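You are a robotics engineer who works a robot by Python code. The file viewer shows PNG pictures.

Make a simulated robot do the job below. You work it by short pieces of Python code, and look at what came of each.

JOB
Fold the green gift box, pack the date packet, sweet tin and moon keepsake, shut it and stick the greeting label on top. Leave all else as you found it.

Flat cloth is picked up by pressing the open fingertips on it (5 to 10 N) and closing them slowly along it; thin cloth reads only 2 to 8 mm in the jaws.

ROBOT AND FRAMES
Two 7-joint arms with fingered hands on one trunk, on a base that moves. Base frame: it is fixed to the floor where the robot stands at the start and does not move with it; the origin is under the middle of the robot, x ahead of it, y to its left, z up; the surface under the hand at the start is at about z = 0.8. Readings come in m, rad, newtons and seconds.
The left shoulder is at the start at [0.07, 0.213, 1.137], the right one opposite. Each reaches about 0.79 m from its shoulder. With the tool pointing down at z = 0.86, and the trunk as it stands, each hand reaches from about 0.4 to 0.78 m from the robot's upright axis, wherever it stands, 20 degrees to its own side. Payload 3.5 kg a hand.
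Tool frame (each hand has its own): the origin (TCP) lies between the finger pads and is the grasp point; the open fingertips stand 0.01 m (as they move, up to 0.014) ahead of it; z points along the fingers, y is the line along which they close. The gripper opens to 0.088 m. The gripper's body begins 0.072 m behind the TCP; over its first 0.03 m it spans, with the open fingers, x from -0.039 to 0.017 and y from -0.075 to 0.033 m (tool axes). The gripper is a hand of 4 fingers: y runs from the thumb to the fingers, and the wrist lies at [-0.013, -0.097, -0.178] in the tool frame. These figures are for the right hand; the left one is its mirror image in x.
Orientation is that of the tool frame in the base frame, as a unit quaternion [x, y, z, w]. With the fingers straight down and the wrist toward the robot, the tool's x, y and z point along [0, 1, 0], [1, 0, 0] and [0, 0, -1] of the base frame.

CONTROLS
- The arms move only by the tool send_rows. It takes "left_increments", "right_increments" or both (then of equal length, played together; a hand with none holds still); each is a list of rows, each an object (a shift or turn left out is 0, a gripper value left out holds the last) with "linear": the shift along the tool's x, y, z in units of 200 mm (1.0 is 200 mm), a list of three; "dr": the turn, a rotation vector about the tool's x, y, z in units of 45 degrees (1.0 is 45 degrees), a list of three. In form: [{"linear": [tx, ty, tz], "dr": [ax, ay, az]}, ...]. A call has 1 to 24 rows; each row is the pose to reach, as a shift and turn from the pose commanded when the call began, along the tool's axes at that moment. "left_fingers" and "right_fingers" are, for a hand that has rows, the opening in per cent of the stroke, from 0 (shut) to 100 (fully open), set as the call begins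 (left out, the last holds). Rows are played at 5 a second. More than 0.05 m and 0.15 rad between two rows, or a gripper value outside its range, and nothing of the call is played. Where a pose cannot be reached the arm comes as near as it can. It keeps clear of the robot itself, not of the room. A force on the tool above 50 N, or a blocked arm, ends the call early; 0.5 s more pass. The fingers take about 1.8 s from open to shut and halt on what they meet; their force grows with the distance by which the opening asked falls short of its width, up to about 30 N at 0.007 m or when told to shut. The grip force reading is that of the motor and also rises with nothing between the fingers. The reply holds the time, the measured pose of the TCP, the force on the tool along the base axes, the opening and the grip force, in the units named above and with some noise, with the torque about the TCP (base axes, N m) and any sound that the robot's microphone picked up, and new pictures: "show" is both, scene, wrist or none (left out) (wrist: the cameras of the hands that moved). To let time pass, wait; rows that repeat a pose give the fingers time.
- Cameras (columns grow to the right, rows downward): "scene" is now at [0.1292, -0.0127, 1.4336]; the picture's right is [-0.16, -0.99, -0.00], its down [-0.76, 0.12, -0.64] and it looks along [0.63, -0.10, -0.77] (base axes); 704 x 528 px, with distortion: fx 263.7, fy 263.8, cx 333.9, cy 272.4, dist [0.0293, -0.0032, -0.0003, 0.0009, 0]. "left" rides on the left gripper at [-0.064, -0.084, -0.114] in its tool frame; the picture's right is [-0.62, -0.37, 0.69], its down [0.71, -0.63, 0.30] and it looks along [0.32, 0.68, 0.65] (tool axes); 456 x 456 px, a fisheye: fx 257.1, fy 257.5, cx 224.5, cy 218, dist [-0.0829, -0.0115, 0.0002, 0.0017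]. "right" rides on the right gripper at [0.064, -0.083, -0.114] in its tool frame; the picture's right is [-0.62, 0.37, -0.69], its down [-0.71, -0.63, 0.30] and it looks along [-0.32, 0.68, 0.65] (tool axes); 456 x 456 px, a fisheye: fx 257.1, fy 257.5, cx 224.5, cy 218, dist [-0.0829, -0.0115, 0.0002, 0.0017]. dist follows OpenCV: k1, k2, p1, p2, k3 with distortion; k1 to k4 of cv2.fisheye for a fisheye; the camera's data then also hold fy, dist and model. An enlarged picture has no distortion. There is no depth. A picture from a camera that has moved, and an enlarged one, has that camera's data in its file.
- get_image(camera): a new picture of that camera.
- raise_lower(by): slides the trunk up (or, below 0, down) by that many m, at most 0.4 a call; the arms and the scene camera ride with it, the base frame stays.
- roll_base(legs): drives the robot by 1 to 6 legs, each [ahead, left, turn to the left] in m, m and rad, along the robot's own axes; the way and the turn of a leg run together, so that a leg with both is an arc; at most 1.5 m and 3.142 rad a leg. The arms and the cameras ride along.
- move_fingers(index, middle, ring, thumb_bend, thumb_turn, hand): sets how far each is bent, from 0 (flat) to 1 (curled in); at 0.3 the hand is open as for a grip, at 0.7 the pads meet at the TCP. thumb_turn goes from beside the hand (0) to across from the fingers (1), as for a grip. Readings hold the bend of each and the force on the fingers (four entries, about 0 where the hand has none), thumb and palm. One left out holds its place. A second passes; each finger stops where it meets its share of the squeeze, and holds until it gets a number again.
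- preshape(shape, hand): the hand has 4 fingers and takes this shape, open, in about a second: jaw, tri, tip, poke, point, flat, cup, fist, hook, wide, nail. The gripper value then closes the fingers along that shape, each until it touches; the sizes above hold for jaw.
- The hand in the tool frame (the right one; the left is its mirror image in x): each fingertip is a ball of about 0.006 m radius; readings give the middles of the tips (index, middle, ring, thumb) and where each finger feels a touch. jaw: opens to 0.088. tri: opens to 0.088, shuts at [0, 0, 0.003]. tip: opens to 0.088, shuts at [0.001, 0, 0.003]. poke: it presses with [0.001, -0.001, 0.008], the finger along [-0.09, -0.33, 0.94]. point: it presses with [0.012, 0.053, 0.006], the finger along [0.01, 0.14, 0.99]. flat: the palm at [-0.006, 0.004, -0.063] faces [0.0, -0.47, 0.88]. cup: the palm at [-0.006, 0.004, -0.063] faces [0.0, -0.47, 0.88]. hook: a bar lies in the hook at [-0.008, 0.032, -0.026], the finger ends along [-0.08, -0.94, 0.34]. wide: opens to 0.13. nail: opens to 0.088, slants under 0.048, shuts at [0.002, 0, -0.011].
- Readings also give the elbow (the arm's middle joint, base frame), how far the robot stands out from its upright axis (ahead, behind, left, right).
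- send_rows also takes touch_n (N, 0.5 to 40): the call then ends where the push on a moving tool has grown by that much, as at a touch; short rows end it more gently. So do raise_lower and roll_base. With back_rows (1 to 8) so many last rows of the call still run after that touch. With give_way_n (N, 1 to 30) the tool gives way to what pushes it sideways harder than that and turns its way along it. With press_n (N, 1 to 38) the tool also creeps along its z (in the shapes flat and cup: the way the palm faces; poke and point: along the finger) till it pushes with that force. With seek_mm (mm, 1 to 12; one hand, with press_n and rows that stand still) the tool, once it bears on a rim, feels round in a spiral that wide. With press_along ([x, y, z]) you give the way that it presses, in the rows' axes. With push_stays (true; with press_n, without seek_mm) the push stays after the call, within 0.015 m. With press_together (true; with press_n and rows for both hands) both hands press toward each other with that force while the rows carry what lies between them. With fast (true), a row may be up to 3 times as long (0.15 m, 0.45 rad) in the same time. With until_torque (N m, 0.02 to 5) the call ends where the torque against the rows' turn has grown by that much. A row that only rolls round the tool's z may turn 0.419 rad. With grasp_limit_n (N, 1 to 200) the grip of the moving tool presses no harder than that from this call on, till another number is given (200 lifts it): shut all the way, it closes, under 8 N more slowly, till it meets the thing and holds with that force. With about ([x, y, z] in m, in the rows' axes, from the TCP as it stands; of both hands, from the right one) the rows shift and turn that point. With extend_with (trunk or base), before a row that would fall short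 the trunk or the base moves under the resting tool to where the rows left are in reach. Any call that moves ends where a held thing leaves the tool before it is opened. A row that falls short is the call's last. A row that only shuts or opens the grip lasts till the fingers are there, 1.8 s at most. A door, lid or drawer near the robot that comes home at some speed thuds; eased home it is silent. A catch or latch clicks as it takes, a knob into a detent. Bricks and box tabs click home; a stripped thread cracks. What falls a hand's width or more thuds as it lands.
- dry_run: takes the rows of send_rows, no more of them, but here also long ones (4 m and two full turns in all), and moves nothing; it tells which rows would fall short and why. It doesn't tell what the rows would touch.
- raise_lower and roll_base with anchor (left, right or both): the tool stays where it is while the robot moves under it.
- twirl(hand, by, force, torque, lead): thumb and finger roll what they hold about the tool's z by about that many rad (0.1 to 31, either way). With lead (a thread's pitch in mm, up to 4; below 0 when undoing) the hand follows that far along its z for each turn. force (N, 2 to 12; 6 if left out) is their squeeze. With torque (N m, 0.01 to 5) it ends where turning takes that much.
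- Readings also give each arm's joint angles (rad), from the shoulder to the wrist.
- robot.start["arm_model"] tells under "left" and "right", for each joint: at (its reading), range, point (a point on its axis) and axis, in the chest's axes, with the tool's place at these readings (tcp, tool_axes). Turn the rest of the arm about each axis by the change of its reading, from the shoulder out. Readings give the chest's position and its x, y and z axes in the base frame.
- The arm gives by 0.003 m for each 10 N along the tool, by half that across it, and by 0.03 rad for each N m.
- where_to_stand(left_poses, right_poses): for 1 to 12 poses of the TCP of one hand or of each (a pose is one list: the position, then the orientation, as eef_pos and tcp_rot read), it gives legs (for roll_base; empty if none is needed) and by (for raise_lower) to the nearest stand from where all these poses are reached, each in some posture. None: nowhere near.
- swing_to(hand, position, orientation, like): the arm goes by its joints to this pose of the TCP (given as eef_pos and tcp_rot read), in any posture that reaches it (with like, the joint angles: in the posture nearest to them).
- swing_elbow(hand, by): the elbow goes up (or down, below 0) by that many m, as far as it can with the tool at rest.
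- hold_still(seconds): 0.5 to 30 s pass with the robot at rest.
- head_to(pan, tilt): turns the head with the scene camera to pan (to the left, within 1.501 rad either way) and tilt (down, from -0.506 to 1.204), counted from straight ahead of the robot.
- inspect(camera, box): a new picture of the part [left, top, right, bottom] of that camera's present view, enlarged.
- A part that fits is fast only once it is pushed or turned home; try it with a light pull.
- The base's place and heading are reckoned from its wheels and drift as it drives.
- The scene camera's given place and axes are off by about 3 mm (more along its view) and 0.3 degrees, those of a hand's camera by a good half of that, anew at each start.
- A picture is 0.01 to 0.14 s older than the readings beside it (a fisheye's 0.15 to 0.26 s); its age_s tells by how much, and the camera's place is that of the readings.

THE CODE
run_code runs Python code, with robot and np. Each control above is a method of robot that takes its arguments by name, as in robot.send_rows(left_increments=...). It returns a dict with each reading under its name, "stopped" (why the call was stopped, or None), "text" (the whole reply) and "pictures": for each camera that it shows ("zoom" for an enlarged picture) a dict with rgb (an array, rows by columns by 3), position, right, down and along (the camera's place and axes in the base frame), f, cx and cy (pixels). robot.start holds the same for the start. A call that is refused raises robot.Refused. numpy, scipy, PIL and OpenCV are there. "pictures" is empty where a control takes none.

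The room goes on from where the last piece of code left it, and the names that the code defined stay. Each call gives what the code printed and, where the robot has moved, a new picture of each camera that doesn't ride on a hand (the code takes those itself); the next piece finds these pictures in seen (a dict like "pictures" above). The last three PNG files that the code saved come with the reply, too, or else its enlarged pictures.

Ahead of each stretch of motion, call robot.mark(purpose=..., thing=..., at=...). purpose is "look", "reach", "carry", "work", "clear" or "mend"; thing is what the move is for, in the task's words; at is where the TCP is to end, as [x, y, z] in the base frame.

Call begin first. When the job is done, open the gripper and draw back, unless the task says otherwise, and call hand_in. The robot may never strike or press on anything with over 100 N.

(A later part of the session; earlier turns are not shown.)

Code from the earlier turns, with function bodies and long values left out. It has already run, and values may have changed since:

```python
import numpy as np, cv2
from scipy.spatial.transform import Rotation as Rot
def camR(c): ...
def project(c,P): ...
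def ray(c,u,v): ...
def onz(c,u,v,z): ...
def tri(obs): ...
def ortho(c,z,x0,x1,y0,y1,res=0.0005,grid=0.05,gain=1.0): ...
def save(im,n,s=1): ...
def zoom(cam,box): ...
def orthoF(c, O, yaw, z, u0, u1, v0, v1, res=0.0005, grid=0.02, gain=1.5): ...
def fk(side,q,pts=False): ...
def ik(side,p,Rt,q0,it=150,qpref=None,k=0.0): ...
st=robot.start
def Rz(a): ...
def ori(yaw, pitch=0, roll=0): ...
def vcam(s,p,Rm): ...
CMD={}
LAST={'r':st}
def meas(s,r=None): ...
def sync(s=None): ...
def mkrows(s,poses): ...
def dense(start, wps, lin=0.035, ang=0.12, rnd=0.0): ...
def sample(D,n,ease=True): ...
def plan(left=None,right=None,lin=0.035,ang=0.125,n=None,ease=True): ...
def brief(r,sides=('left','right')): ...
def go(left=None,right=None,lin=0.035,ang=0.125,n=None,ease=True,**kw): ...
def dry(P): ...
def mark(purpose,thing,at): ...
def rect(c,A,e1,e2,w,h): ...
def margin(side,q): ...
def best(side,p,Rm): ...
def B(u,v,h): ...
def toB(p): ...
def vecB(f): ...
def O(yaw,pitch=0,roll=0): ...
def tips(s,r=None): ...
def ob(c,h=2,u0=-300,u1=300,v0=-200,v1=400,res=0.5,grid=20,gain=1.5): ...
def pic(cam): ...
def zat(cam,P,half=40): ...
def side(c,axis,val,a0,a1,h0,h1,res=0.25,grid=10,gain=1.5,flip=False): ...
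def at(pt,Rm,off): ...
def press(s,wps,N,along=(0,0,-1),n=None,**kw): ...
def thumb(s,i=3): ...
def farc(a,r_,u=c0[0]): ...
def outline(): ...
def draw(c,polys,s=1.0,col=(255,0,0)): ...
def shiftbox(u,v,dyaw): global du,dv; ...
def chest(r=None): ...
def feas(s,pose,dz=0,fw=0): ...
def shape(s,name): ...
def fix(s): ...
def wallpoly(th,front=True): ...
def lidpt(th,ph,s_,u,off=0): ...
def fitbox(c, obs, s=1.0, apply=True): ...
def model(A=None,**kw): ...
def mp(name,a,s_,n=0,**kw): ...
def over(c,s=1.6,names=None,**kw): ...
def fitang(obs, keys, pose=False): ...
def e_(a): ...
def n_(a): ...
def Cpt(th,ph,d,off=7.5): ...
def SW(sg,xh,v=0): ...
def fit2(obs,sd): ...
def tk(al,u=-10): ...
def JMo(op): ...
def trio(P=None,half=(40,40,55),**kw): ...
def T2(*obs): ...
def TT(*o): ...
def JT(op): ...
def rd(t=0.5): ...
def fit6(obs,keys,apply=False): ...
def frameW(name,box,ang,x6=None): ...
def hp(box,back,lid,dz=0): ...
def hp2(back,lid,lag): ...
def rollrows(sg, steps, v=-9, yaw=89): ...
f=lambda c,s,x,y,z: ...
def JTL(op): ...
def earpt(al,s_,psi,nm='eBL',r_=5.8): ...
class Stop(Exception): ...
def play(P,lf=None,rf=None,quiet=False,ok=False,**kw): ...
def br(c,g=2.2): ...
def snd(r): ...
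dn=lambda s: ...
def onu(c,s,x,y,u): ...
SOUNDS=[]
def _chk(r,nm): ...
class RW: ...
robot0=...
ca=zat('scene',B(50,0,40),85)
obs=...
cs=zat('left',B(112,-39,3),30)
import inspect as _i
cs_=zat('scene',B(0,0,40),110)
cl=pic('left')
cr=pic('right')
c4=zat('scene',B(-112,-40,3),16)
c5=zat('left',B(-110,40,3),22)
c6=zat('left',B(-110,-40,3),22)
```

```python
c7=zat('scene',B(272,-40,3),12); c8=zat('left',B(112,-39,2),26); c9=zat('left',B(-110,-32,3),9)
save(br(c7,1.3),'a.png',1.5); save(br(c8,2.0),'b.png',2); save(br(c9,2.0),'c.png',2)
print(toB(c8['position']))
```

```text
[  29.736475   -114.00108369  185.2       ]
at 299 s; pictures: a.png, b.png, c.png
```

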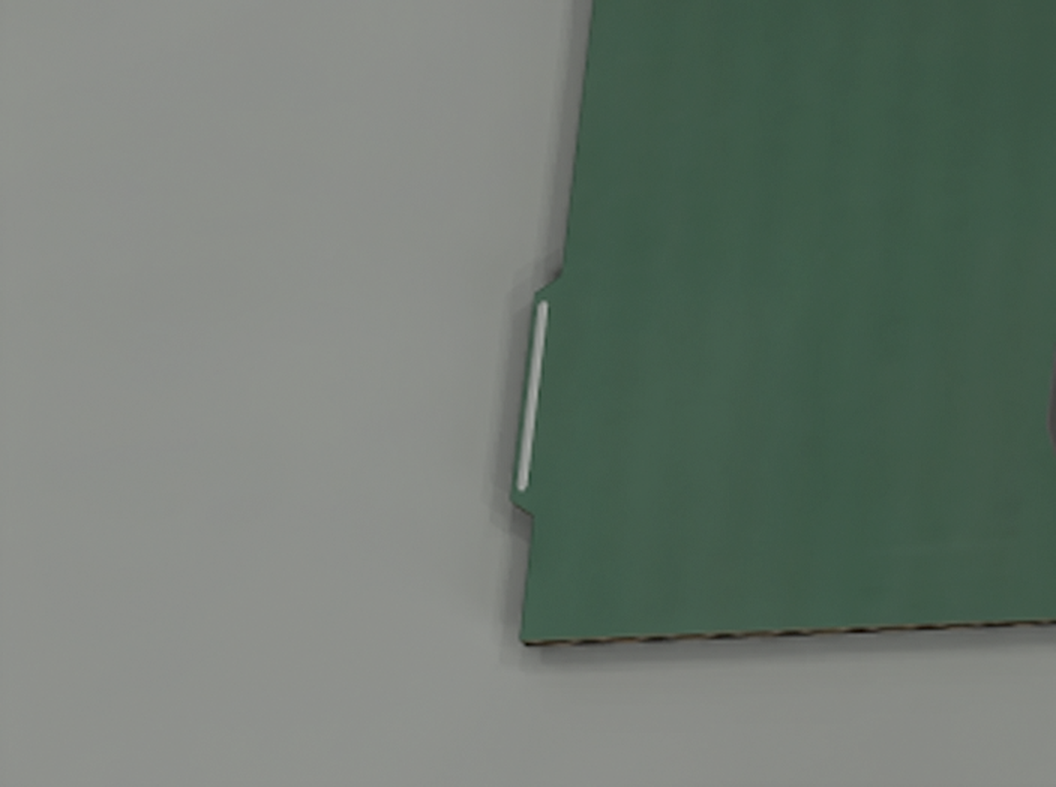

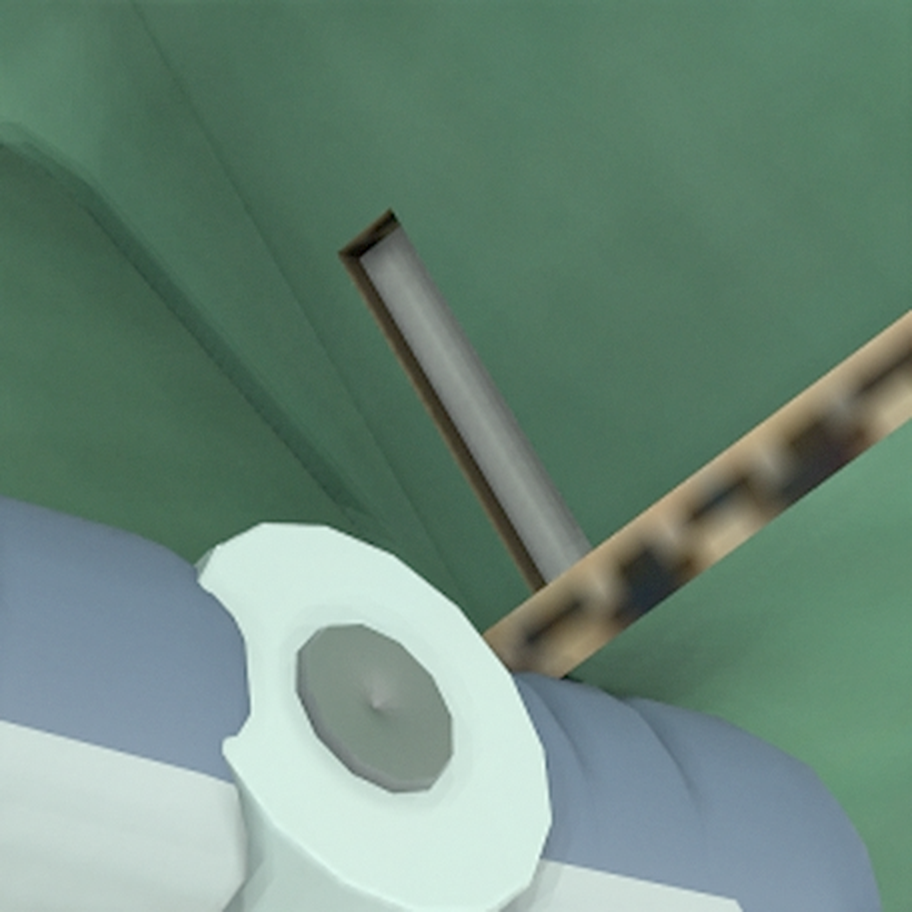

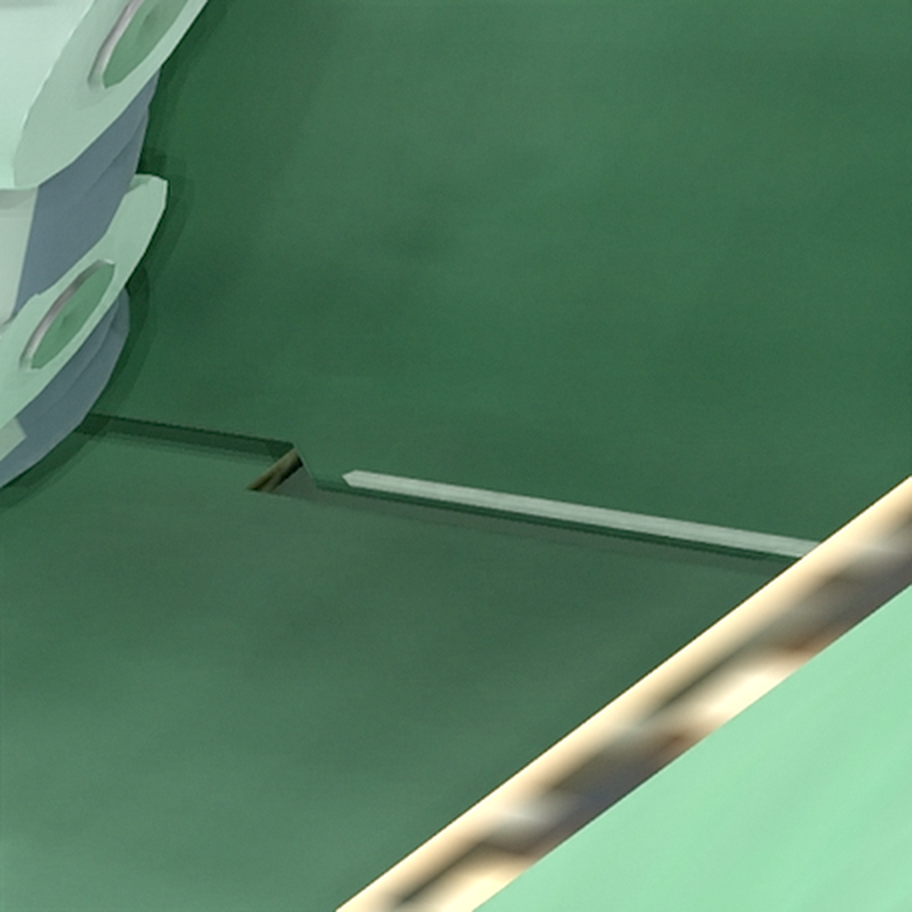

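```python
def onh(c,s,x,y,h):
    d=ray(c,(x+.5)/s-.5,(y+.5)/s-.5); p=np.array(c['position']); t=(0.8+h/1000-p[2])/d[2]; return toB(p+t*d).round(1)
def onU(c,s,x,y,u):
    d=ray(c,(x+.5)/s-.5,(y+.5)/s-.5); p=np.array(c['position']); a=toB(p); b=toB(p+d); t=(u-a[0])/(b[0]-a[0]); return (a+t*(b-a)).round(1)
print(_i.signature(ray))
print('flat tab: shoulder',onh(c7,1.5,563,272,3),onh(c7,1.5,534,514,3),'tip',onh(c7,1.5,535,294,3),onh(c7,1.5,511,499,3),'line',onh(c7,1.5,543,302,3),onh(c7,1.5,521,490,3),'corner',onh(c7,1.5,522,640,3))
print('left slot',onh(c8,2,337,253,2.8),onh(c8,2,392,208,2.8),'bottom',onh(c8,2,360,260,0), 'near edge',onh(c8,2,590,553,2.8),'far edge',onh(c8,2,535,590,2.8), 'crease',onh(c8,2,280,245,2.8))
n=onh(c9,2,248,488,2.8); print('right slot near corner',n, onh(c9,2,700,547,2.8))
for du in (1.5,2,2.5,3,3.5,4):
    u=n[0]-du; print(du,'shoulder',onU(c9,2,295,443,u),'line',onU(c9,2,345,477,u),'edge',onU(c9,2,80,413,u))
```

```text
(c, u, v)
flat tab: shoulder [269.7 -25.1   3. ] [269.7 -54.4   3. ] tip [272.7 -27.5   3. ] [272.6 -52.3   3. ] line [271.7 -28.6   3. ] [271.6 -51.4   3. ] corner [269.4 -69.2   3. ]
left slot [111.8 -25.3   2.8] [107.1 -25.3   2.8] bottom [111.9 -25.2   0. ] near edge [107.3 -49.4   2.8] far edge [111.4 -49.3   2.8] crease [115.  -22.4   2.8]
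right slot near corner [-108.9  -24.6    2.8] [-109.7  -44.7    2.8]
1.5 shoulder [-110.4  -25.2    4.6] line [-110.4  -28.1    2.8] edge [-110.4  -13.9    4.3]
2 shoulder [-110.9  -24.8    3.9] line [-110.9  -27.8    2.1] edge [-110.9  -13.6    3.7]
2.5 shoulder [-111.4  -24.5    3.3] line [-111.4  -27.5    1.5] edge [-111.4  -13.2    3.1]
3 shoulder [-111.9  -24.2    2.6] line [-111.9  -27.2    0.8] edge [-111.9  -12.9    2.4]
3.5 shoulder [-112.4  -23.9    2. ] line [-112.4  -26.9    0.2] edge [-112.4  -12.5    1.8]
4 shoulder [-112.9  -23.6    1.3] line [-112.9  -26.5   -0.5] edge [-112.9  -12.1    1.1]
at 299 s; pictures: none, as the robot has not moved
```

```python
def JML(op): return np.array([0.009,(op/2+0.0062),0.003])   # left middle tip
def LP(xh,p,op,yaw=-86,v=0): return at(SW(1,xh,v),O(yaw,p),JML(op))
for nm,xh,p in (('pre',(168,62),35),('hook',(128,58),35),('45',(98,88),35),('90',(8,131),33),('roll',(-45,87),30),('low',(-30,38),8),('pinch',(-14,14),15)):
    for yaw in (-75,-88):
        print(nm,yaw,feas('left',LP(xh,p,0.053 if xh[1]>40 else 0.01,yaw)))
print(CMD['right'][0],meas('right')[0],CMD['left'][0],meas('left')[0])
print(toB([0.381,-0.409,0.8]),toB([0.493,0.401,0.8]),[toB([*p,0.8]).round() for p in ((0.694,0.148),(0.801,0.134),(0.710,0.266),(0.637,0.385))])
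```

```text
pre -75 (0.75, [0.98, 1.2, 0.95, 1.27, -0.72, -0.99, -1.93], [487.0, -207.0, 370.0])
pre -88 (0.74, [0.96, 1.09, 1.03, 1.05, -0.67, -1.27, -1.92], [468.0, -183.0, 353.0])
hook -75 (0.82, [1.06, 1.17, 0.87, 1.4, -0.65, -0.86, -2.01], [483.0, -196.0, 374.0])
hook -88 (0.82, [1.08, 1.06, 0.88, 1.19, -0.64, -1.12, -1.97], [464.0, -170.0, 362.0])
45 -75 (0.89, [1.23, 1.24, 0.82, 1.61, -0.46, -0.76, -2.11], [492.0, -201.0, 399.0])
45 -88 (0.92, [1.29, 1.11, 0.76, 1.42, -0.47, -1.0, -2.08], [473.0, -168.0, 395.0])
90 -75 (0.62, [1.73, 0.88, 0.15, 1.9, -0.83, -0.34, -1.94], [438.0, -116.0, 458.0])
90 -88 (0.78, [1.69, 0.88, 0.29, 1.73, -0.69, -0.63, -1.93], [435.0, -113.0, 453.0])
roll -75 (0.67, [1.54, 0.74, 0.32, 1.84, -0.78, -0.17, -1.95], [403.0, -88.0, 422.0])
roll -88 (0.83, [1.53, 0.74, 0.42, 1.69, -0.64, -0.46, -1.95], [400.0, -86.0, 421.0])
low -75 (0.63, [1.72, 0.42, 0.17, 1.88, -0.55, 0.11, -1.69], [321.0, -45.0, 469.0])
low -88 (0.74, [1.73, 0.37, 0.15, 1.77, -0.57, -0.12, -1.76], [309.0, -41.0, 472.0])
pinch -75 (0.76, [1.54, 0.58, 0.27, 1.75, -0.63, -0.02, -1.84], [363.0, -64.0, 421.0])
pinch -88 (0.87, [1.54, 0.59, 0.34, 1.64, -0.51, -0.29, -1.93], [364.0, -64.0, 421.0])
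[ 0.5085 -0.2776  0.8127] [ 0.5085 -0.2776  0.8127] [ 0.5228 -0.0618  0.873 ] [ 0.5212 -0.0611  0.8679]
[-271.73225777  -97.38774083    0.        ] [ 541.70876149 -180.80061856    0.        ] [array([344.,  74.,   0.]), array([355., 182.,   0.]), array([462.,  62.,   0.]), array([560., -37.,   0.])]
at 299 s; pictures: none, as the robot has not moved
```

```python
vdir=B(0,1000,0)-B(0,0,0)
def tiltpose(pose,deg,piv=(-120.5,0,0)):
    Rm=Rot.from_rotvec(np.radians(deg)*vdir).as_matrix(); c=B(*piv); return (c+Rm@(pose[0]-c),Rm@pose[1])
up=lambda pose,dz:(pose[0]+np.array([0,0,dz]),pose[1])
R0=CMD['right']; R1=up(R0,0.011)
# tilt about the real pivot: the real pose is about the measured one +2 mm
real=up(meas('right'),0.002); off_=R1[0]-real[0]
RT=lambda d:(tiltpose(real,d)[0]+off_,tiltpose(real,d)[1])
L0=CMD['left']
wl=[up(L0,0.03),LP((25,135),8,0.085,-22,10),LP((105,140),25,0.06,-55,-10),LP((160,108),34,0.053,-72,-18),LP((168,64),35,0.053,-74,-18)]
PL=plan(left=wl)['left']; n=len(PL); print(n)
PR=[up(R0,0.011*min(1,(i+1)/3)) if i<5 else RT(12*min(1,(i-4)/(n-6))) for i in range(n)]
P={'left':PL,'right':PR}
for i,(p,Rm) in enumerate(PL):
    op=max(0.053,0.105-i*0.2*0.06); a=0 if i<5 else 12*min(1,(i-4)/(n-6))
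    th=toB(p+Rm@JTL(op)); m=toB(p+Rm@JML(op)); w=toB(p+Rm@np.array([0.013,-0.097,-0.178]))
    print(i,'thumb',th.round(),'mid',m.round(),'wrist',w.round(),'flap h at thumb',round((th[0]+120)*np.tan(np.radians(a))+3))
dry(P)
```

```text
16
0 thumb [  95. -101.   93.] mid [112.  16.  85.] wrist [ 107. -130.  274.] flap h at thumb 3
1 thumb [108. -94. 107.] mid [117.  11. 103.] wrist [ 122. -134.  288.] flap h at thumb 3
2 thumb [126. -87. 111.] mid [125.   7. 112.] wrist [ 147. -139.  290.] flap h at thumb 3
3 thumb [143. -79. 116.] mid [134.   2. 120.] wrist [ 172. -143.  292.] flap h at thumb 3
4 thumb [158. -71. 122.] mid [144.  -3. 128.] wrist [ 197. -145.  293.] flap h at thumb 3
5 thumb [175. -67. 124.] mid [156.  -5. 133.] wrist [ 226. -146.  291.] flap h at thumb 9
6 thumb [195. -65. 121.] mid [170.  -5. 134.] wrist [ 260. -145.  283.] flap h at thumb 16
7 thumb [214. -63. 119.] mid [184.  -6. 135.] wrist [ 293. -141.  274.] flap h at thumb 24
8 thumb [233. -60. 116.] mid [198.  -8. 136.] wrist [ 326. -136.  266.] flap h at thumb 33
9 thumb [252. -57. 114.] mid [212. -10. 137.] wrist [ 357. -129.  257.] flap h at thumb 42
10 thumb [270. -53. 112.] mid [227. -12. 139.] wrist [ 388. -120.  248.] flap h at thumb 52
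11 thumb [291. -50.  98.] mid [245. -14. 128.] wrist [ 422. -107.  226.] flap h at thumb 64
12 thumb [312. -46.  84.] mid [263. -16. 117.] wrist [454. -92. 204.] flap h at thumb 76
13 thumb [329. -43.  67.] mid [280. -18. 103.] wrist [480. -78. 180.] flap h at thumb 89
14 thumb [334. -42.  40.] mid [285. -18.  77.] wrist [487. -74. 152.] flap h at thumb 100
15 thumb [337. -41.  27.] mid [287. -18.  64.] wrist [490. -72. 138.] flap h at thumb 100
every row is in reach
left fingertips at the last pose, as now bent (base frame): [[0.576, 0.093, 0.885], [0.589, 0.083, 0.895], [0.608, 0.093, 0.888], [0.567, 0.178, 0.814]]
right fingertips at the last pose, as now bent (base frame): [[0.502, -0.272, 0.813], [0.516, -0.275, 0.812], [0.529, -0.279, 0.815], [0.502, -0.29, 0.804]]
at 299 s; pictures: scene
```

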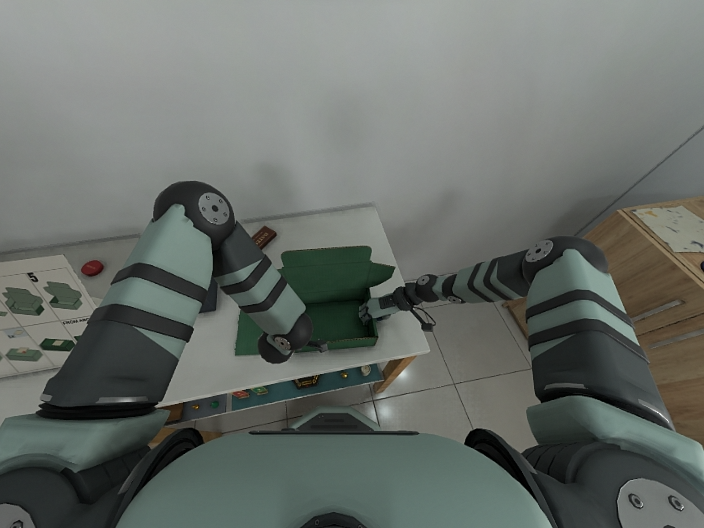

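```python
real=meas('right'); off_=np.array([0,0,0.0140])
RT=lambda d:(tiltpose(real,d)[0]+off_,tiltpose(real,d)[1])
wl=[(L0[0]+np.array([0,0,0.028])-vdir*0.012,L0[1]),LP((25,135),8,0.085,-22,6),LP((105,138),25,0.06,-55,-10),LP((163,108),34,0.053,-72,-18),LP((168,66),35,0.053,-74,-18)]
PL=plan(left=wl)['left']; n=len(PL)
PR=[up(R0,0.014*min(1,(i+1)/4)) if i<6 else RT(12*min(1,(i-5)/(n-6))) for i in range(n)]
P={'left':PL,'right':PR}
mark('reach','left side wall of the gift box',PL[-1][0])
r=play(P,lf=41)
print(tips('left'),tips('right'),r['left_fingertips'],r['left_shape'])
cs_=zat('scene',B(80,0,40),110); cl=pic('left')
save(cs_,'a.png',1.3); save(cl,'b.png',2)
```

```text
t 301.8 stopped: None
  left p [ 0.5303 -0.0184  0.9169] err mm [ -50.3 -161.5   67.2] deg 64.4 F [0.2, 0.2, 0.6] open 0.0587 ff [0.1, 0.0, 0.1, 0.0, 0.1, 0.1] q [1.91, 0.55, 0.43, 2.48, 0.24, 1.14, -0.56]
  right p [ 0.5068 -0.2776  0.8139] err mm [ -1.    2.7 -13.9] deg 12.5 F [-0.1, -0.3, 1.7] open 0.0083 ff [5.2, 3.3, 1.0, 0.0, 7.8, 5.0] q [1.54, 0.46, 0.38, 1.47, -0.45, -0.51, -1.94]
  * left hand out of reach, approached as far as the arm can row 5 (row 5: joint 4 at its end (1 is at the shoulder); short by 0.005 m and 0.035 rad)
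  * right_touch [[0.0091, 0.0186, -0.0582], [-0.009, 0.0041, 0.0034], [-0.0234, 0.004, -0.0007], [0.0002, -0.0062, 0.0026]]
  * left joints allow a turn about the tool's z of [0.0, 0.0]
  * right joints allow a turn about the tool's z of [5.934, -1.92]
[[128.7 -14.1 116.6]
 [142.5 -10.8 116.5]
 [156.   -6.8 118.9]
 [153.8 -81.2 111.8]] [[-105.3  -12.    14.8]
 [-104.9    3.5   11. ]
 [-104.5   16.5   15.6]
 [-123.    -6.     9.1]] [[-0.0051, 0.0336, 0.003], [0.0091, 0.0329, 0.0028], [0.0231, 0.0331, 0.0002], [0.0001, -0.038, 0.0022]] wide
at 302 s; pictures: scene, a.png, b.png
```

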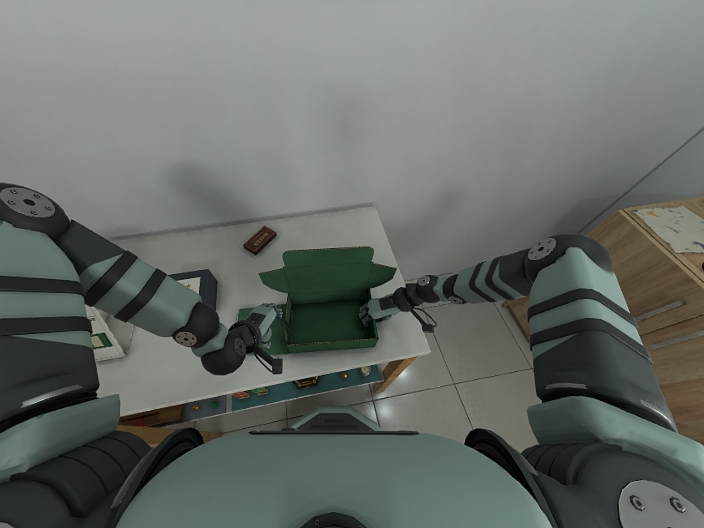

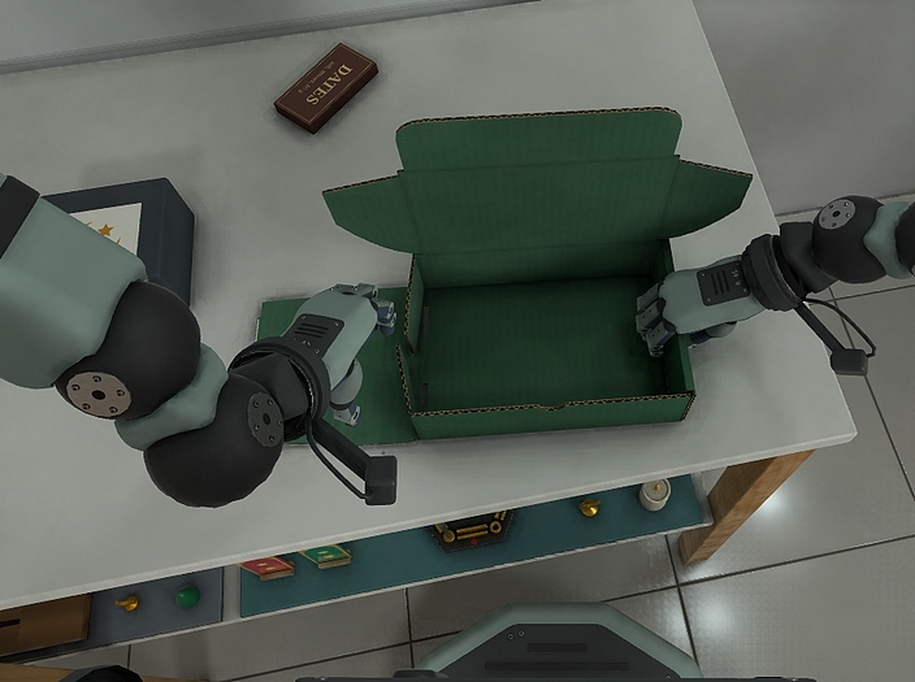

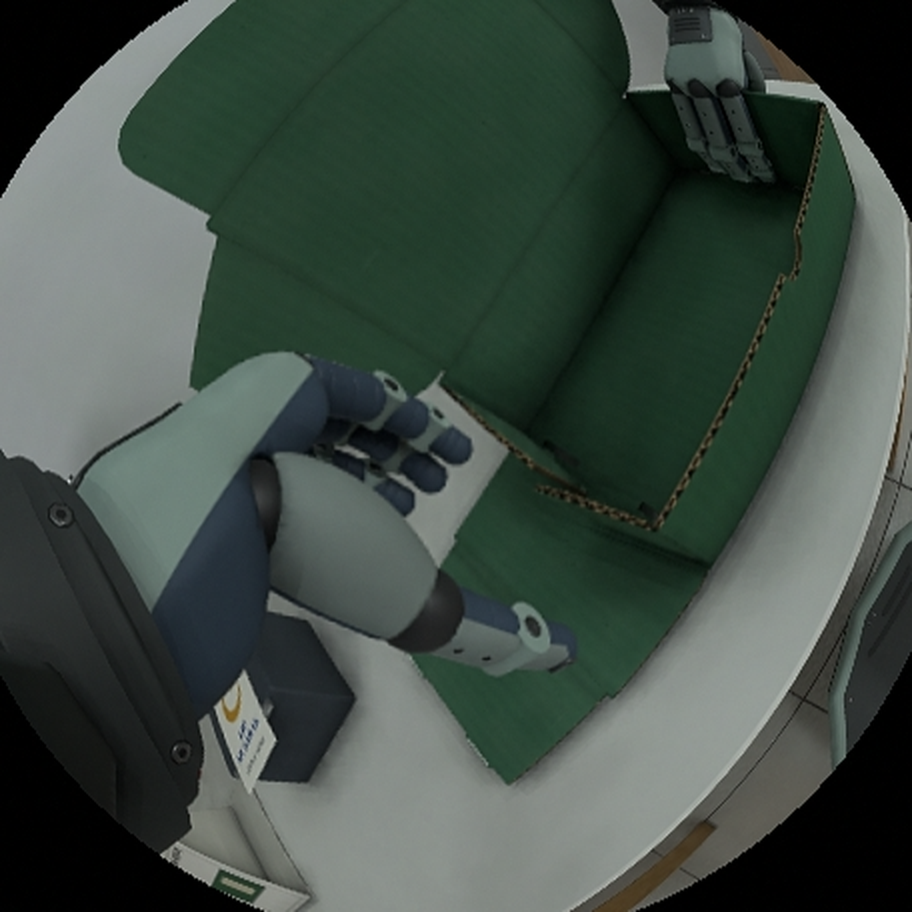

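```python
sync()
real=meas('right')
RT=lambda d:tiltpose((real[0]-np.array([0,0,0.0003]),real[1]),d)
print(toB(CMD['left'][0]), toB(CMD['left'][0]+CMD['left'][1]@np.array([0.013,-0.097,-0.178])))
wl=[LP((60,124),18,0.06,-36,0),LP((115,126),28,0.055,-58,-10),LP((165,106),34,0.053,-72,-18),LP((168,66),35,0.053,-74,-18)]
PL=plan(left=wl)['left']; n=len(PL)
al=[12*max(0,min(1,(i-2)/(n-3))) for i in range(n)]
PR=[RT(a) for a in al]
P={'left':PL,'right':PR}
for i,(p,Rm) in enumerate(PL):
    th=toB(p+Rm@JTL(0.06)); m=toB(p+Rm@JML(0.053)); w=toB(p+Rm@np.array([0.013,-0.097,-0.178]))
    print(i,'thumb',th.round(),'mid',m.round(),'wrist',w.round(),round(np.linalg.norm(w-[229,-325,457])),'flap h at thumb',round((th[0]+120)*np.tan(np.radians(al[i]))+3))
dry(P)
```

```text
[143.13974492 -45.04204968 116.9       ] [ 189.13952783 -146.60888167  286.69457768]
0 thumb [163. -77. 111.] mid [148.  -9. 117.] wrist [ 204. -148.  282.] 250 flap h at thumb 3
1 thumb [180. -72. 108.] mid [159.  -7. 119.] wrist [ 233. -149.  274.] 254 flap h at thumb 3
2 thumb [196. -67. 105.] mid [170.  -5. 121.] wrist [ 261. -148.  265.] 263 flap h at thumb 3
3 thumb [212. -61. 103.] mid [181.  -3. 123.] wrist [ 289. -145.  255.] 277 flap h at thumb 11
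4 thumb [232. -59. 100.] mid [195.  -4. 124.] wrist [ 322. -139.  247.] 296 flap h at thumb 19
5 thumb [251. -56.  98.] mid [210.  -6. 124.] wrist [ 355. -131.  239.] 318 flap h at thumb 29
6 thumb [270. -52.  96.] mid [225.  -9. 125.] wrist [ 386. -120.  230.] 344 flap h at thumb 39
7 thumb [290. -49.  90.] mid [242. -12. 123.] wrist [ 418. -108.  218.] 374 flap h at thumb 51
8 thumb [314. -47.  79.] mid [263. -15. 114.] wrist [453. -94. 201.] 412 flap h at thumb 64
9 thumb [336. -44.  67.] mid [284. -18. 104.] wrist [484. -78. 182.] 449 flap h at thumb 78
10 thumb [338. -43.  40.] mid [286. -18.  79.] wrist [488. -74. 154.] 471 flap h at thumb 89
11 thumb [339. -42.  27.] mid [287. -18.  66.] wrist [490. -72. 140.] 482 flap h at thumb 101
left hand would fall short: row 1 (row 1: joint 4 at its end (1 is at the shoulder); short by 0.006 m and 0.052 rad; another posture of the arm reaches the last pose; with extend_with the robot looks for a place from which the rows are in reach)
left fingertips at the last pose, as now bent (base frame): [[0.578, 0.114, 0.866], [0.592, 0.114, 0.866], [0.606, 0.117, 0.869], [0.58, 0.172, 0.826]]
right fingertips at the last pose, as now bent (base frame): [[0.502, -0.271, 0.816], [0.517, -0.274, 0.814], [0.529, -0.278, 0.818], [0.504, -0.289, 0.807]]
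at 302 s; pictures: scene
```

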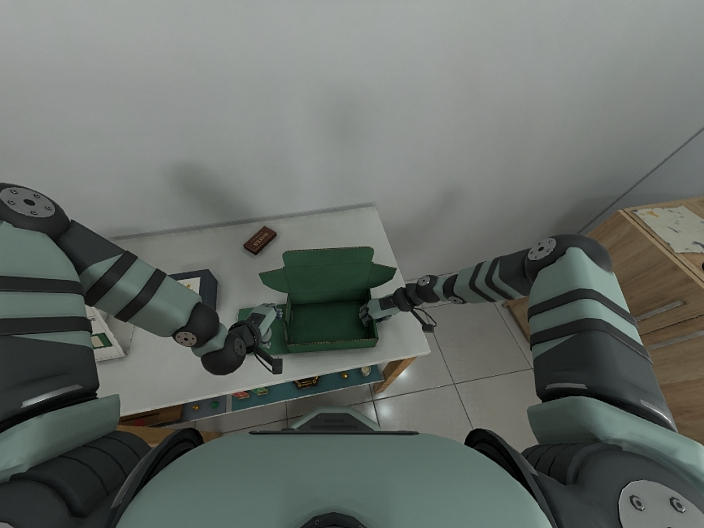

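```python
def okdry(P):
    r=dry(P); return 'every row is in reach' in r['text']
wl=[LP((62,110),18,0.06,-36,22),LP((118,118),28,0.055,-58,2),LP((165,104),34,0.053,-72,-18),LP((168,66),35,0.053,-74,-18)]
PL=plan(left=wl)['left']; n=len(PL)
al=[12*max(0,min(1,(i-2)/(n-3))) for i in range(n)]
P={'left':PL,'right':[RT(a) for a in al]}
if okdry(P):
    mark('reach','left side wall of the gift box',PL[-1][0])
    r=play(P)
    print(tips('left'),tips('right'),r['left_fingertips'])
    cs_=zat('scene',B(80,0,40),110); cl=pic('left')
    save(cs_,'a.png',1.3); save(cl,'b.png',2)
```

```text
left hand would fall short: row 1 (row 1: joint 4 at its end (1 is at the shoulder); short by 0.007 m and 0.052 rad; another posture of the arm reaches the last pose; with extend_with the robot looks for a place from which the rows are in reach)
left fingertips at the last pose, as now bent (base frame): [[0.578, 0.114, 0.866], [0.592, 0.114, 0.866], [0.606, 0.117, 0.869], [0.58, 0.172, 0.826]]
right fingertips at the last pose, as now bent (base frame): [[0.502, -0.271, 0.816], [0.517, -0.274, 0.814], [0.529, -0.278, 0.818], [0.504, -0.289, 0.807]]
at 302 s; pictures: scene
```

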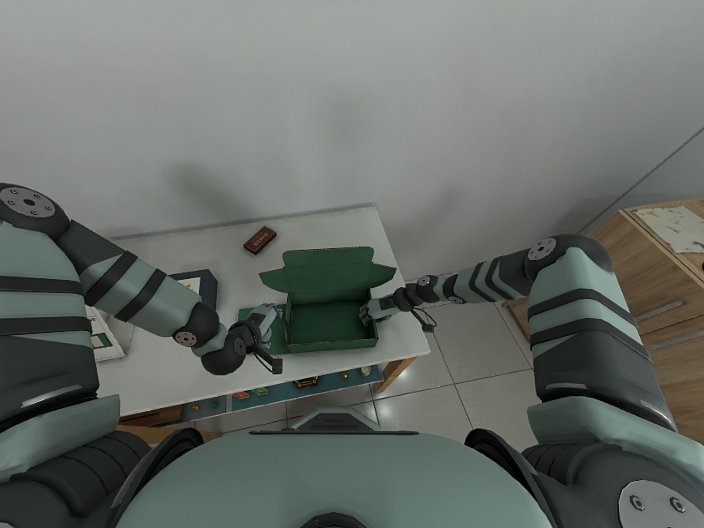

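```python
p0,Rm0=CMD['left']; udir=B(1000,0,0)-B(0,0,0); hd=np.array([0,0,1.])
def t1(rows):
    r=robot0.dry_run(left_increments=mkrows('left',rows)); return r['text'].split('\n')[0][:170]
print('stay',t1([(p0,Rm0)]))
print('v+20',t1([(p0+vdir*0.02,Rm0)]))
print('down15',t1([(p0-hd*0.015,Rm0)]))
print('v+15 down 12 u+10',t1([(p0+vdir*0.015-hd*0.012+udir*0.01,Rm0)]))
for k in range(4): print(k,t1([PL[k]]))
print([ (j['range']) for j in st['arm_model']['left']['joints']] if 'joints' in st['arm_model']['left'] else st['arm_model']['left'])
```

```text
stay every row is in reach
v+20 every row is in reach
down15 every row is in reach
v+15 down 12 u+10 every row is in reach
0 left hand would fall short: row 1 (row 1: joint 4 at its end (1 is at the shoulder); short by 0.007 m and 0.052 rad; another posture of the arm reaches the last pose; wit
1 every row is in reach
2 every row is in reach
3 left hand would fall short: row 1 (row 1: joint 4 at its end (1 is at the shoulder); short by 0.06 m and 0.401 rad; another posture of the arm reaches the last pose; with
{'at': [2.85867, -0.00279, 0.18762, 2.3171, 0.14923, 0.09582, 0.12968], 'range': [[-1.15192, 2.96706], [-0.40143, 2.56563], [-2.56563, 2.56563], [0.03491, 2.51327], [-1.46608, 1.46608], [-2.00713, 2.00713], [-3.00197, 3.00197]], 'point': [[0.0674, 0.146, 0.0002], [0.0674, 0.2135, 0.0002], [0.0919, 0.2133, 0.0853], [0.1764, 0.2074, 0.2759], [0.3127, 0.1736, 0.1021], [0.3508, 0.1745, 0.0406], [0.384, 0.1745, -0.0032]], 'axis': [[0.0, -1.0, 0.0005], [-0.9609, 0.0001, 0.2769], [-0.2769, 0.0023, -0.9609], [0.18, 0.9824, -0.0495], [0.8441, -0.1284, 0.5206], [-0.103, -0.9916, -0.0777], [-0.6046, 0.0004, 0.7965]], 'slides': [False, False, False, False, False, False, False], 'tcp': [0.4483, 0.1618, -0.1369], 'tool_axes': [[0.0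, 1.0, -0.0005], [1.0, 0.0, 0.0035], [0.0035, -0.0005, -1.0]]}
at 302 s; pictures: scene
```

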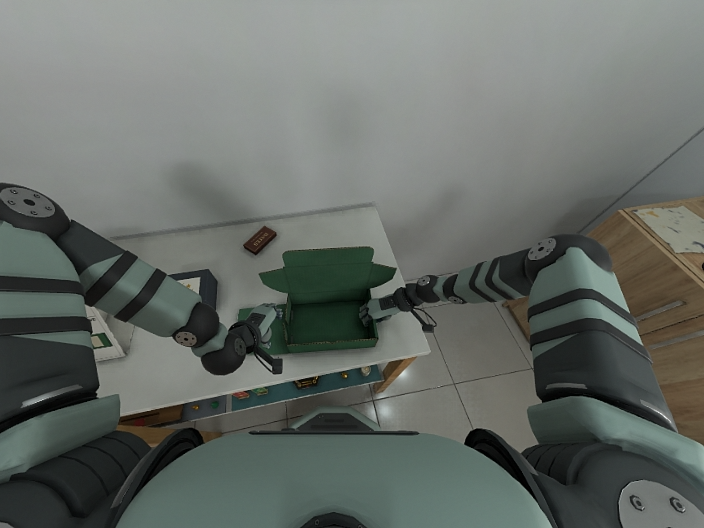

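```python
wl=[(p0+vdir*0.018-hd*0.010+udir*0.015,Rm0),LP((70,110),18,0.06,-36,22),LP((120,118),28,0.055,-58,2),LP((165,104),34,0.053,-72,-18),LP((168,66),35,0.053,-74,-18)]
PL=plan(left=wl)['left']; n=len(PL)
al=[12*max(0,min(1,(i-3)/(n-4))) for i in range(n)]
P={'left':PL,'right':[RT(a) for a in al]}
if okdry(P):
    mark('reach','left side wall of the gift box',PL[-1][0])
    r=play(P)
    print(tips('left'),tips('right'),r['left_fingertips'])
    cs_=zat('scene',B(80,0,40),110); cl=pic('left')
    save(cs_,'a.png',1.3); save(cl,'b.png',2)
```

```text
every row is in reach
left fingertips at the last pose, as now bent (base frame): [[0.578, 0.114, 0.866], [0.592, 0.114, 0.866], [0.606, 0.117, 0.869], [0.58, 0.172, 0.826]]
right fingertips at the last pose, as now bent (base frame): [[0.502, -0.271, 0.816], [0.517, -0.274, 0.814], [0.529, -0.278, 0.818], [0.504, -0.289, 0.807]]
t 305.3 stopped: None
  left p [0.5818 0.1423 0.8491] err mm [ 1.2 -0.8 -0.6] deg 0.3 F [-0.9, -0.6, 0.6] open 0.0519 ff [0.0, 0.0, 0.0, 0.0, 0.0, 0.0] q [1.16, 1.13, 0.51, 1.28, -1.11, -0.83, -1.75]
  right p [ 0.5052 -0.2818  0.8141] err mm [-0.9 -1.3 -0.5] deg 0.5 F [-0.2, 0.5, 1.6] open 0.0083 ff [4.2, 4.1, 1.2, 0.1, 8.1, 4.0] q [1.34, 0.54, 0.5, 1.28, -0.62, -0.72, -1.92]
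  * right_touch [[0.0083, 0.0184, -0.0587], [-0.0093, 0.004, 0.0029], [-0.0228, 0.0041, -0.0012], [0.0004, -0.0057, 0.004]]
  * left joints allow a turn about the tool's z of [1.745, -5.934]
  * right joints allow a turn about the tool's z of [5.585, -2.094]
[[282.9 -30.1  65.4]
 [287.6 -16.   64.9]
 [291.8  -3.4  68. ]
 [335.9 -40.1  27.3]] [[-110.1  -12.5   16.8]
 [-109.1    2.5   14.9]
 [-109.6   16.    17.9]
 [-125.    -7.9    8.3]] [[-0.0051, 0.0325, 0.003], [0.0098, 0.0318, 0.003], [0.0231, 0.0331, 0.0002], [0.0002, -0.0333, 0.0032]]
at 305 s; pictures: scene, a.png, b.png
```

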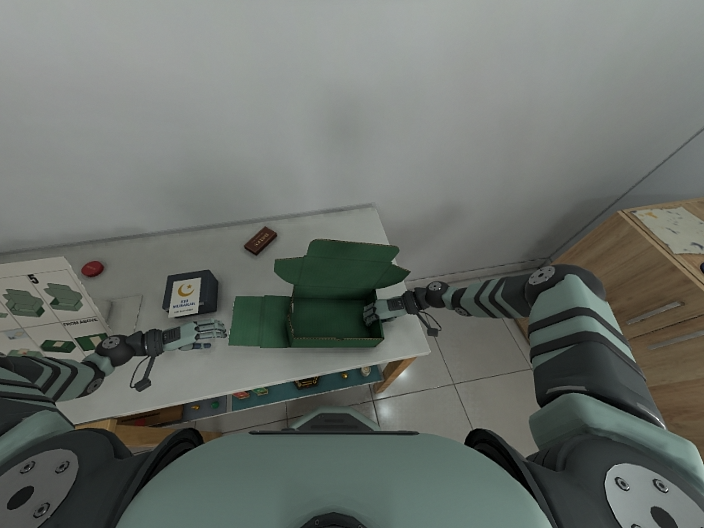

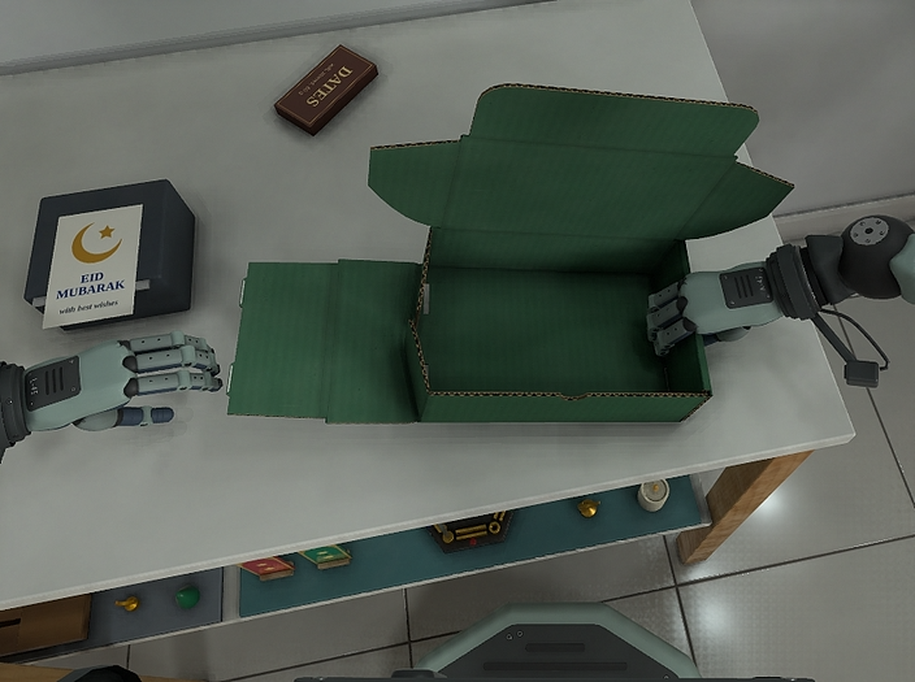

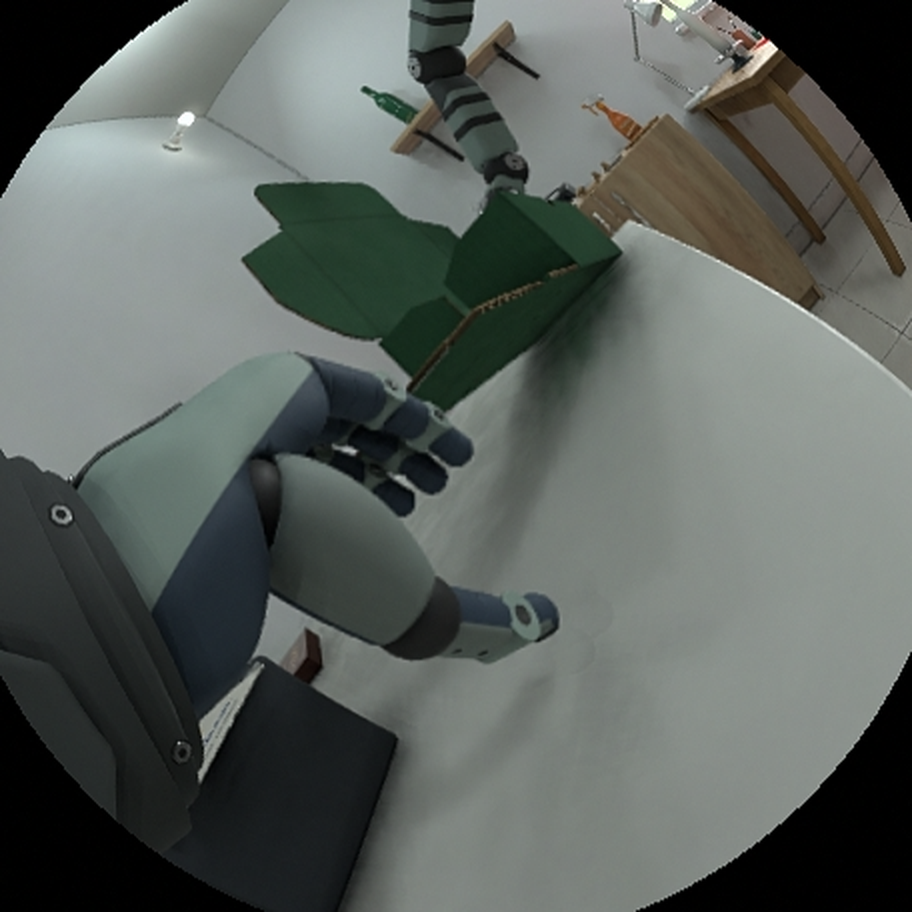

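```python
print(T2((cs_,1.3,228,414),(cl,2,577,265)))
obs=[(cs_,1.3,228,414,'innerL',-70,70),(cs_,1.3,248,263,'innerL',70,70),(cl,2,577,265,'innerL',-70,70),
(cs_,1.3,419,421,'base',119,-75),(cs_,1.3,684,422,'base',-119,-75),(cs_,1.3,429,392,'front',115.5,73),(cs_,1.3,707,393,'front',-115.5,73),(cs_,1.3,430,227,'back',115.5,73),(cs_,1.3,461,138,'lid',108,145),(cs_,1.3,737,157,'lid',-108,145),(cs_,1.3,327,423,'sideL',-75.5,73),(cs_,1.3,338,259,'sideL',75.5,73)]
x=fit6(obs,['sideL','front','back','lid'])
print(cs_['position'],toB(cs_['position']))
```

```text
(array([257.8, -81.5,  81.5]), [0.0193, 0.0193])
shift [-3.7  0.8 30.4] rot [  4.3 -12.6  -0.7] {'sideL': np.float64(-1.3), 'front': np.float64(96.0), 'back': np.float64(88.7), 'lid': np.float64(1.9)} res [1.0, 11.2, -1.4, 3.0, -24.0, 15.3, -0.3, 5.1, -1.0, -2.2, 1.7, 2.3, 1.4, -2.6, 0.2, -0.1, -0.4, 1.0, 3.4, -1.7, 1.7, 6.4, -0.2, 2.2]
corners [[112.0, 74.0, 63.0], [112.0, -75.0, 52.0], [-120.0, -73.0, 0.0], [-121.0, 77.0, 11.0]]
[ 0.2646 -0.0855  1.5459] [  14.90552624 -287.22975614  745.9       ]
at 305 s; pictures: none, as the robot has not moved
```

```python
print(T2((cs_,1.3,228,414),(cl,2,471,312)))
obs[2]=(cl,2,471,312,'innerL',-70,70)
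x=fit6(obs,['sideL','front','back','lid'])
```

```text
(array([259.9, -63.8,  90.6]), [0.0006, 0.0006])
shift [-2.6  1.8 27. ] rot [ -1.  -12.7   0.6] {'sideL': np.float64(0.6), 'front': np.float64(89.4), 'back': np.float64(92.3), 'lid': np.float64(1.9)} res [-1.2, 1.1, 1.2, -1.5, 1.4, -1.1, -2.0, 0.4, -1.5, -1.4, 0.1, -0.3, 1.4, 0.0, 0.7, 0.0, -0.4, -0.5, -0.3, 0.5, -0.2, -0.9, 1.5, 1.0]
corners [[113.0, 78.0, 53.0], [114.0, -72.0, 56.0], [-119.0, -74.0, 4.0], [-120.0, 76.0, 1.0]]
at 305 s; pictures: none, as the robot has not moved
```

```python
c1=zat('scene',B(300,-15,80),24); c2=zat('left',B(295,-25,80),60)
save(c1,'a.png',1.3); save(c2,'b.png',2)
```

```text
at 305 s; pictures: a.png, b.png
```

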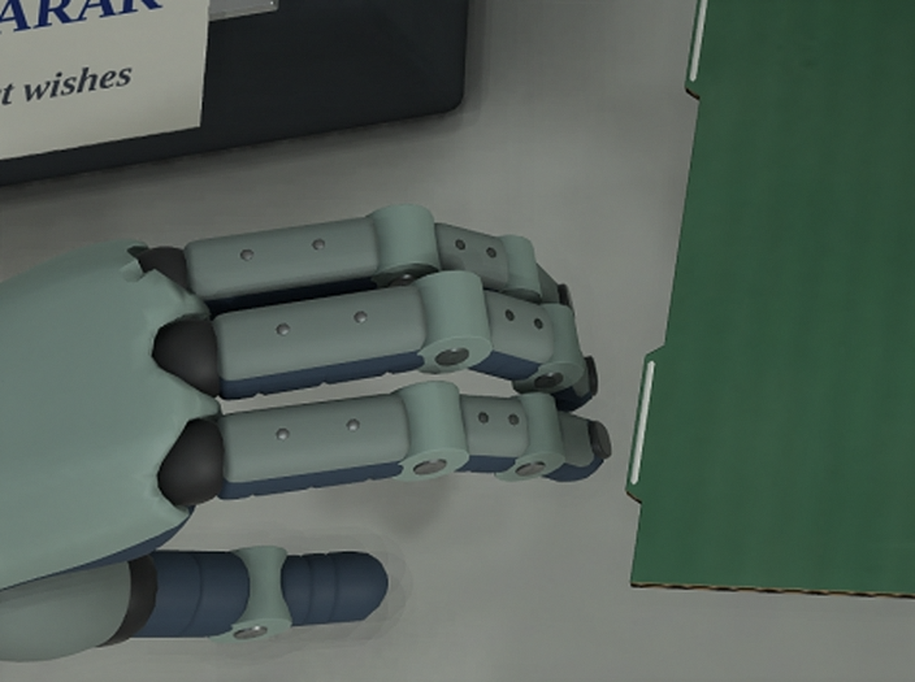

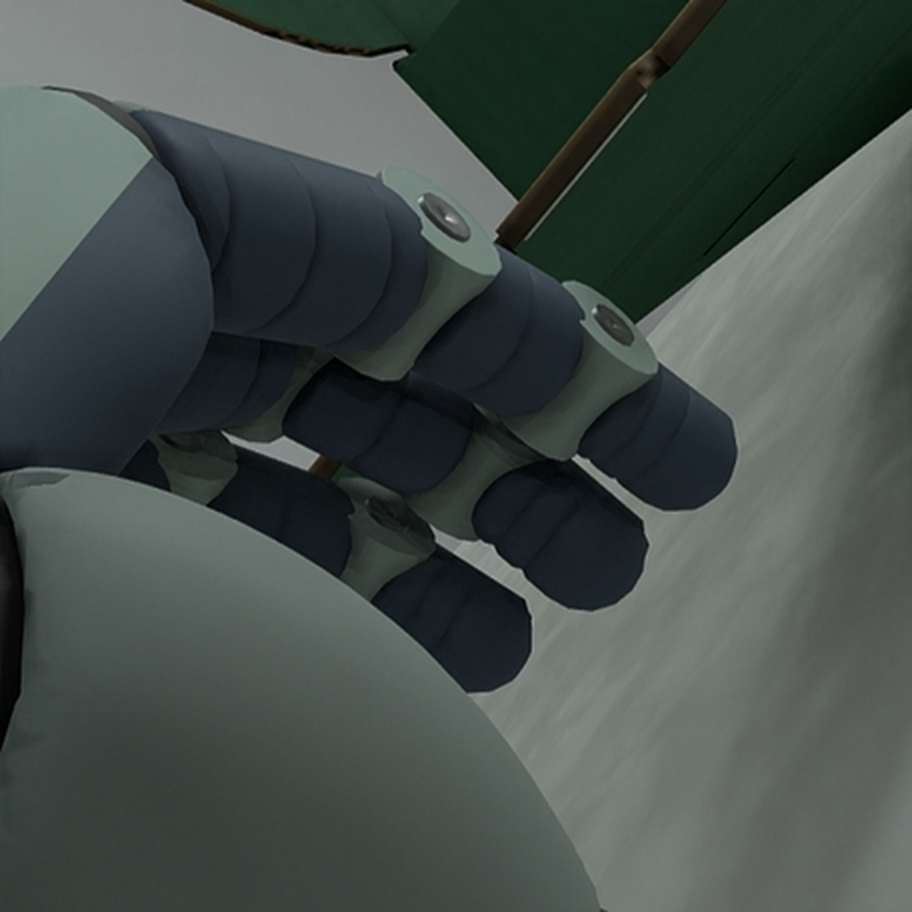

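```python
pip=T2((c1,1.3,428,467),(c2,2,443,217)); dip=T2((c1,1.3,529,469),(c2,2,609,323)); print('index PIP',pip,'DIP',dip,'tip',tips('left')[0])
# middle finger: lies 14 mm farther along tool x
p,Rm=meas('left'); 
def ontoolx(c,s,x,y,X):
    d=ray(c,(x+.5)/s-.5,(y+.5)/s-.5); o=np.array(c['position']); t=(X-(Rm.T@(o-p))[0])/(Rm.T@d)[0]; P_=o+t*d; return toB(P_).round(1),(Rm.T@(P_-p)*1000).round(1)
print('idx pip',(Rm.T@(B(*pip[0])-p)*1000).round(1),'dip',(Rm.T@(B(*dip[0])-p)*1000).round(1))
print('mid pip',ontoolx(c1,1.3,451,357,0.0025),'dip',ontoolx(c1,1.3,548,380,0.003))
```

```text
index PIP (array([296. , -43.2,  96.4]), [0.0007, 0.0007]) DIP (array([285.3, -38.2,  78.6]), [0.0005, 0.0005]) tip [282.9 -30.1  65.4]
idx pip [-14.   37.1 -31.7] dip [-12.2  36.4 -10.4]
mid pip (array([292.6, -25. , 103.3]), array([  2.5,  47.9, -32.6])) dip (array([283.6, -21.9,  81.2]), array([ 3. , 42.9, -9.1]))
at 305 s; pictures: none, as the robot has not moved
```

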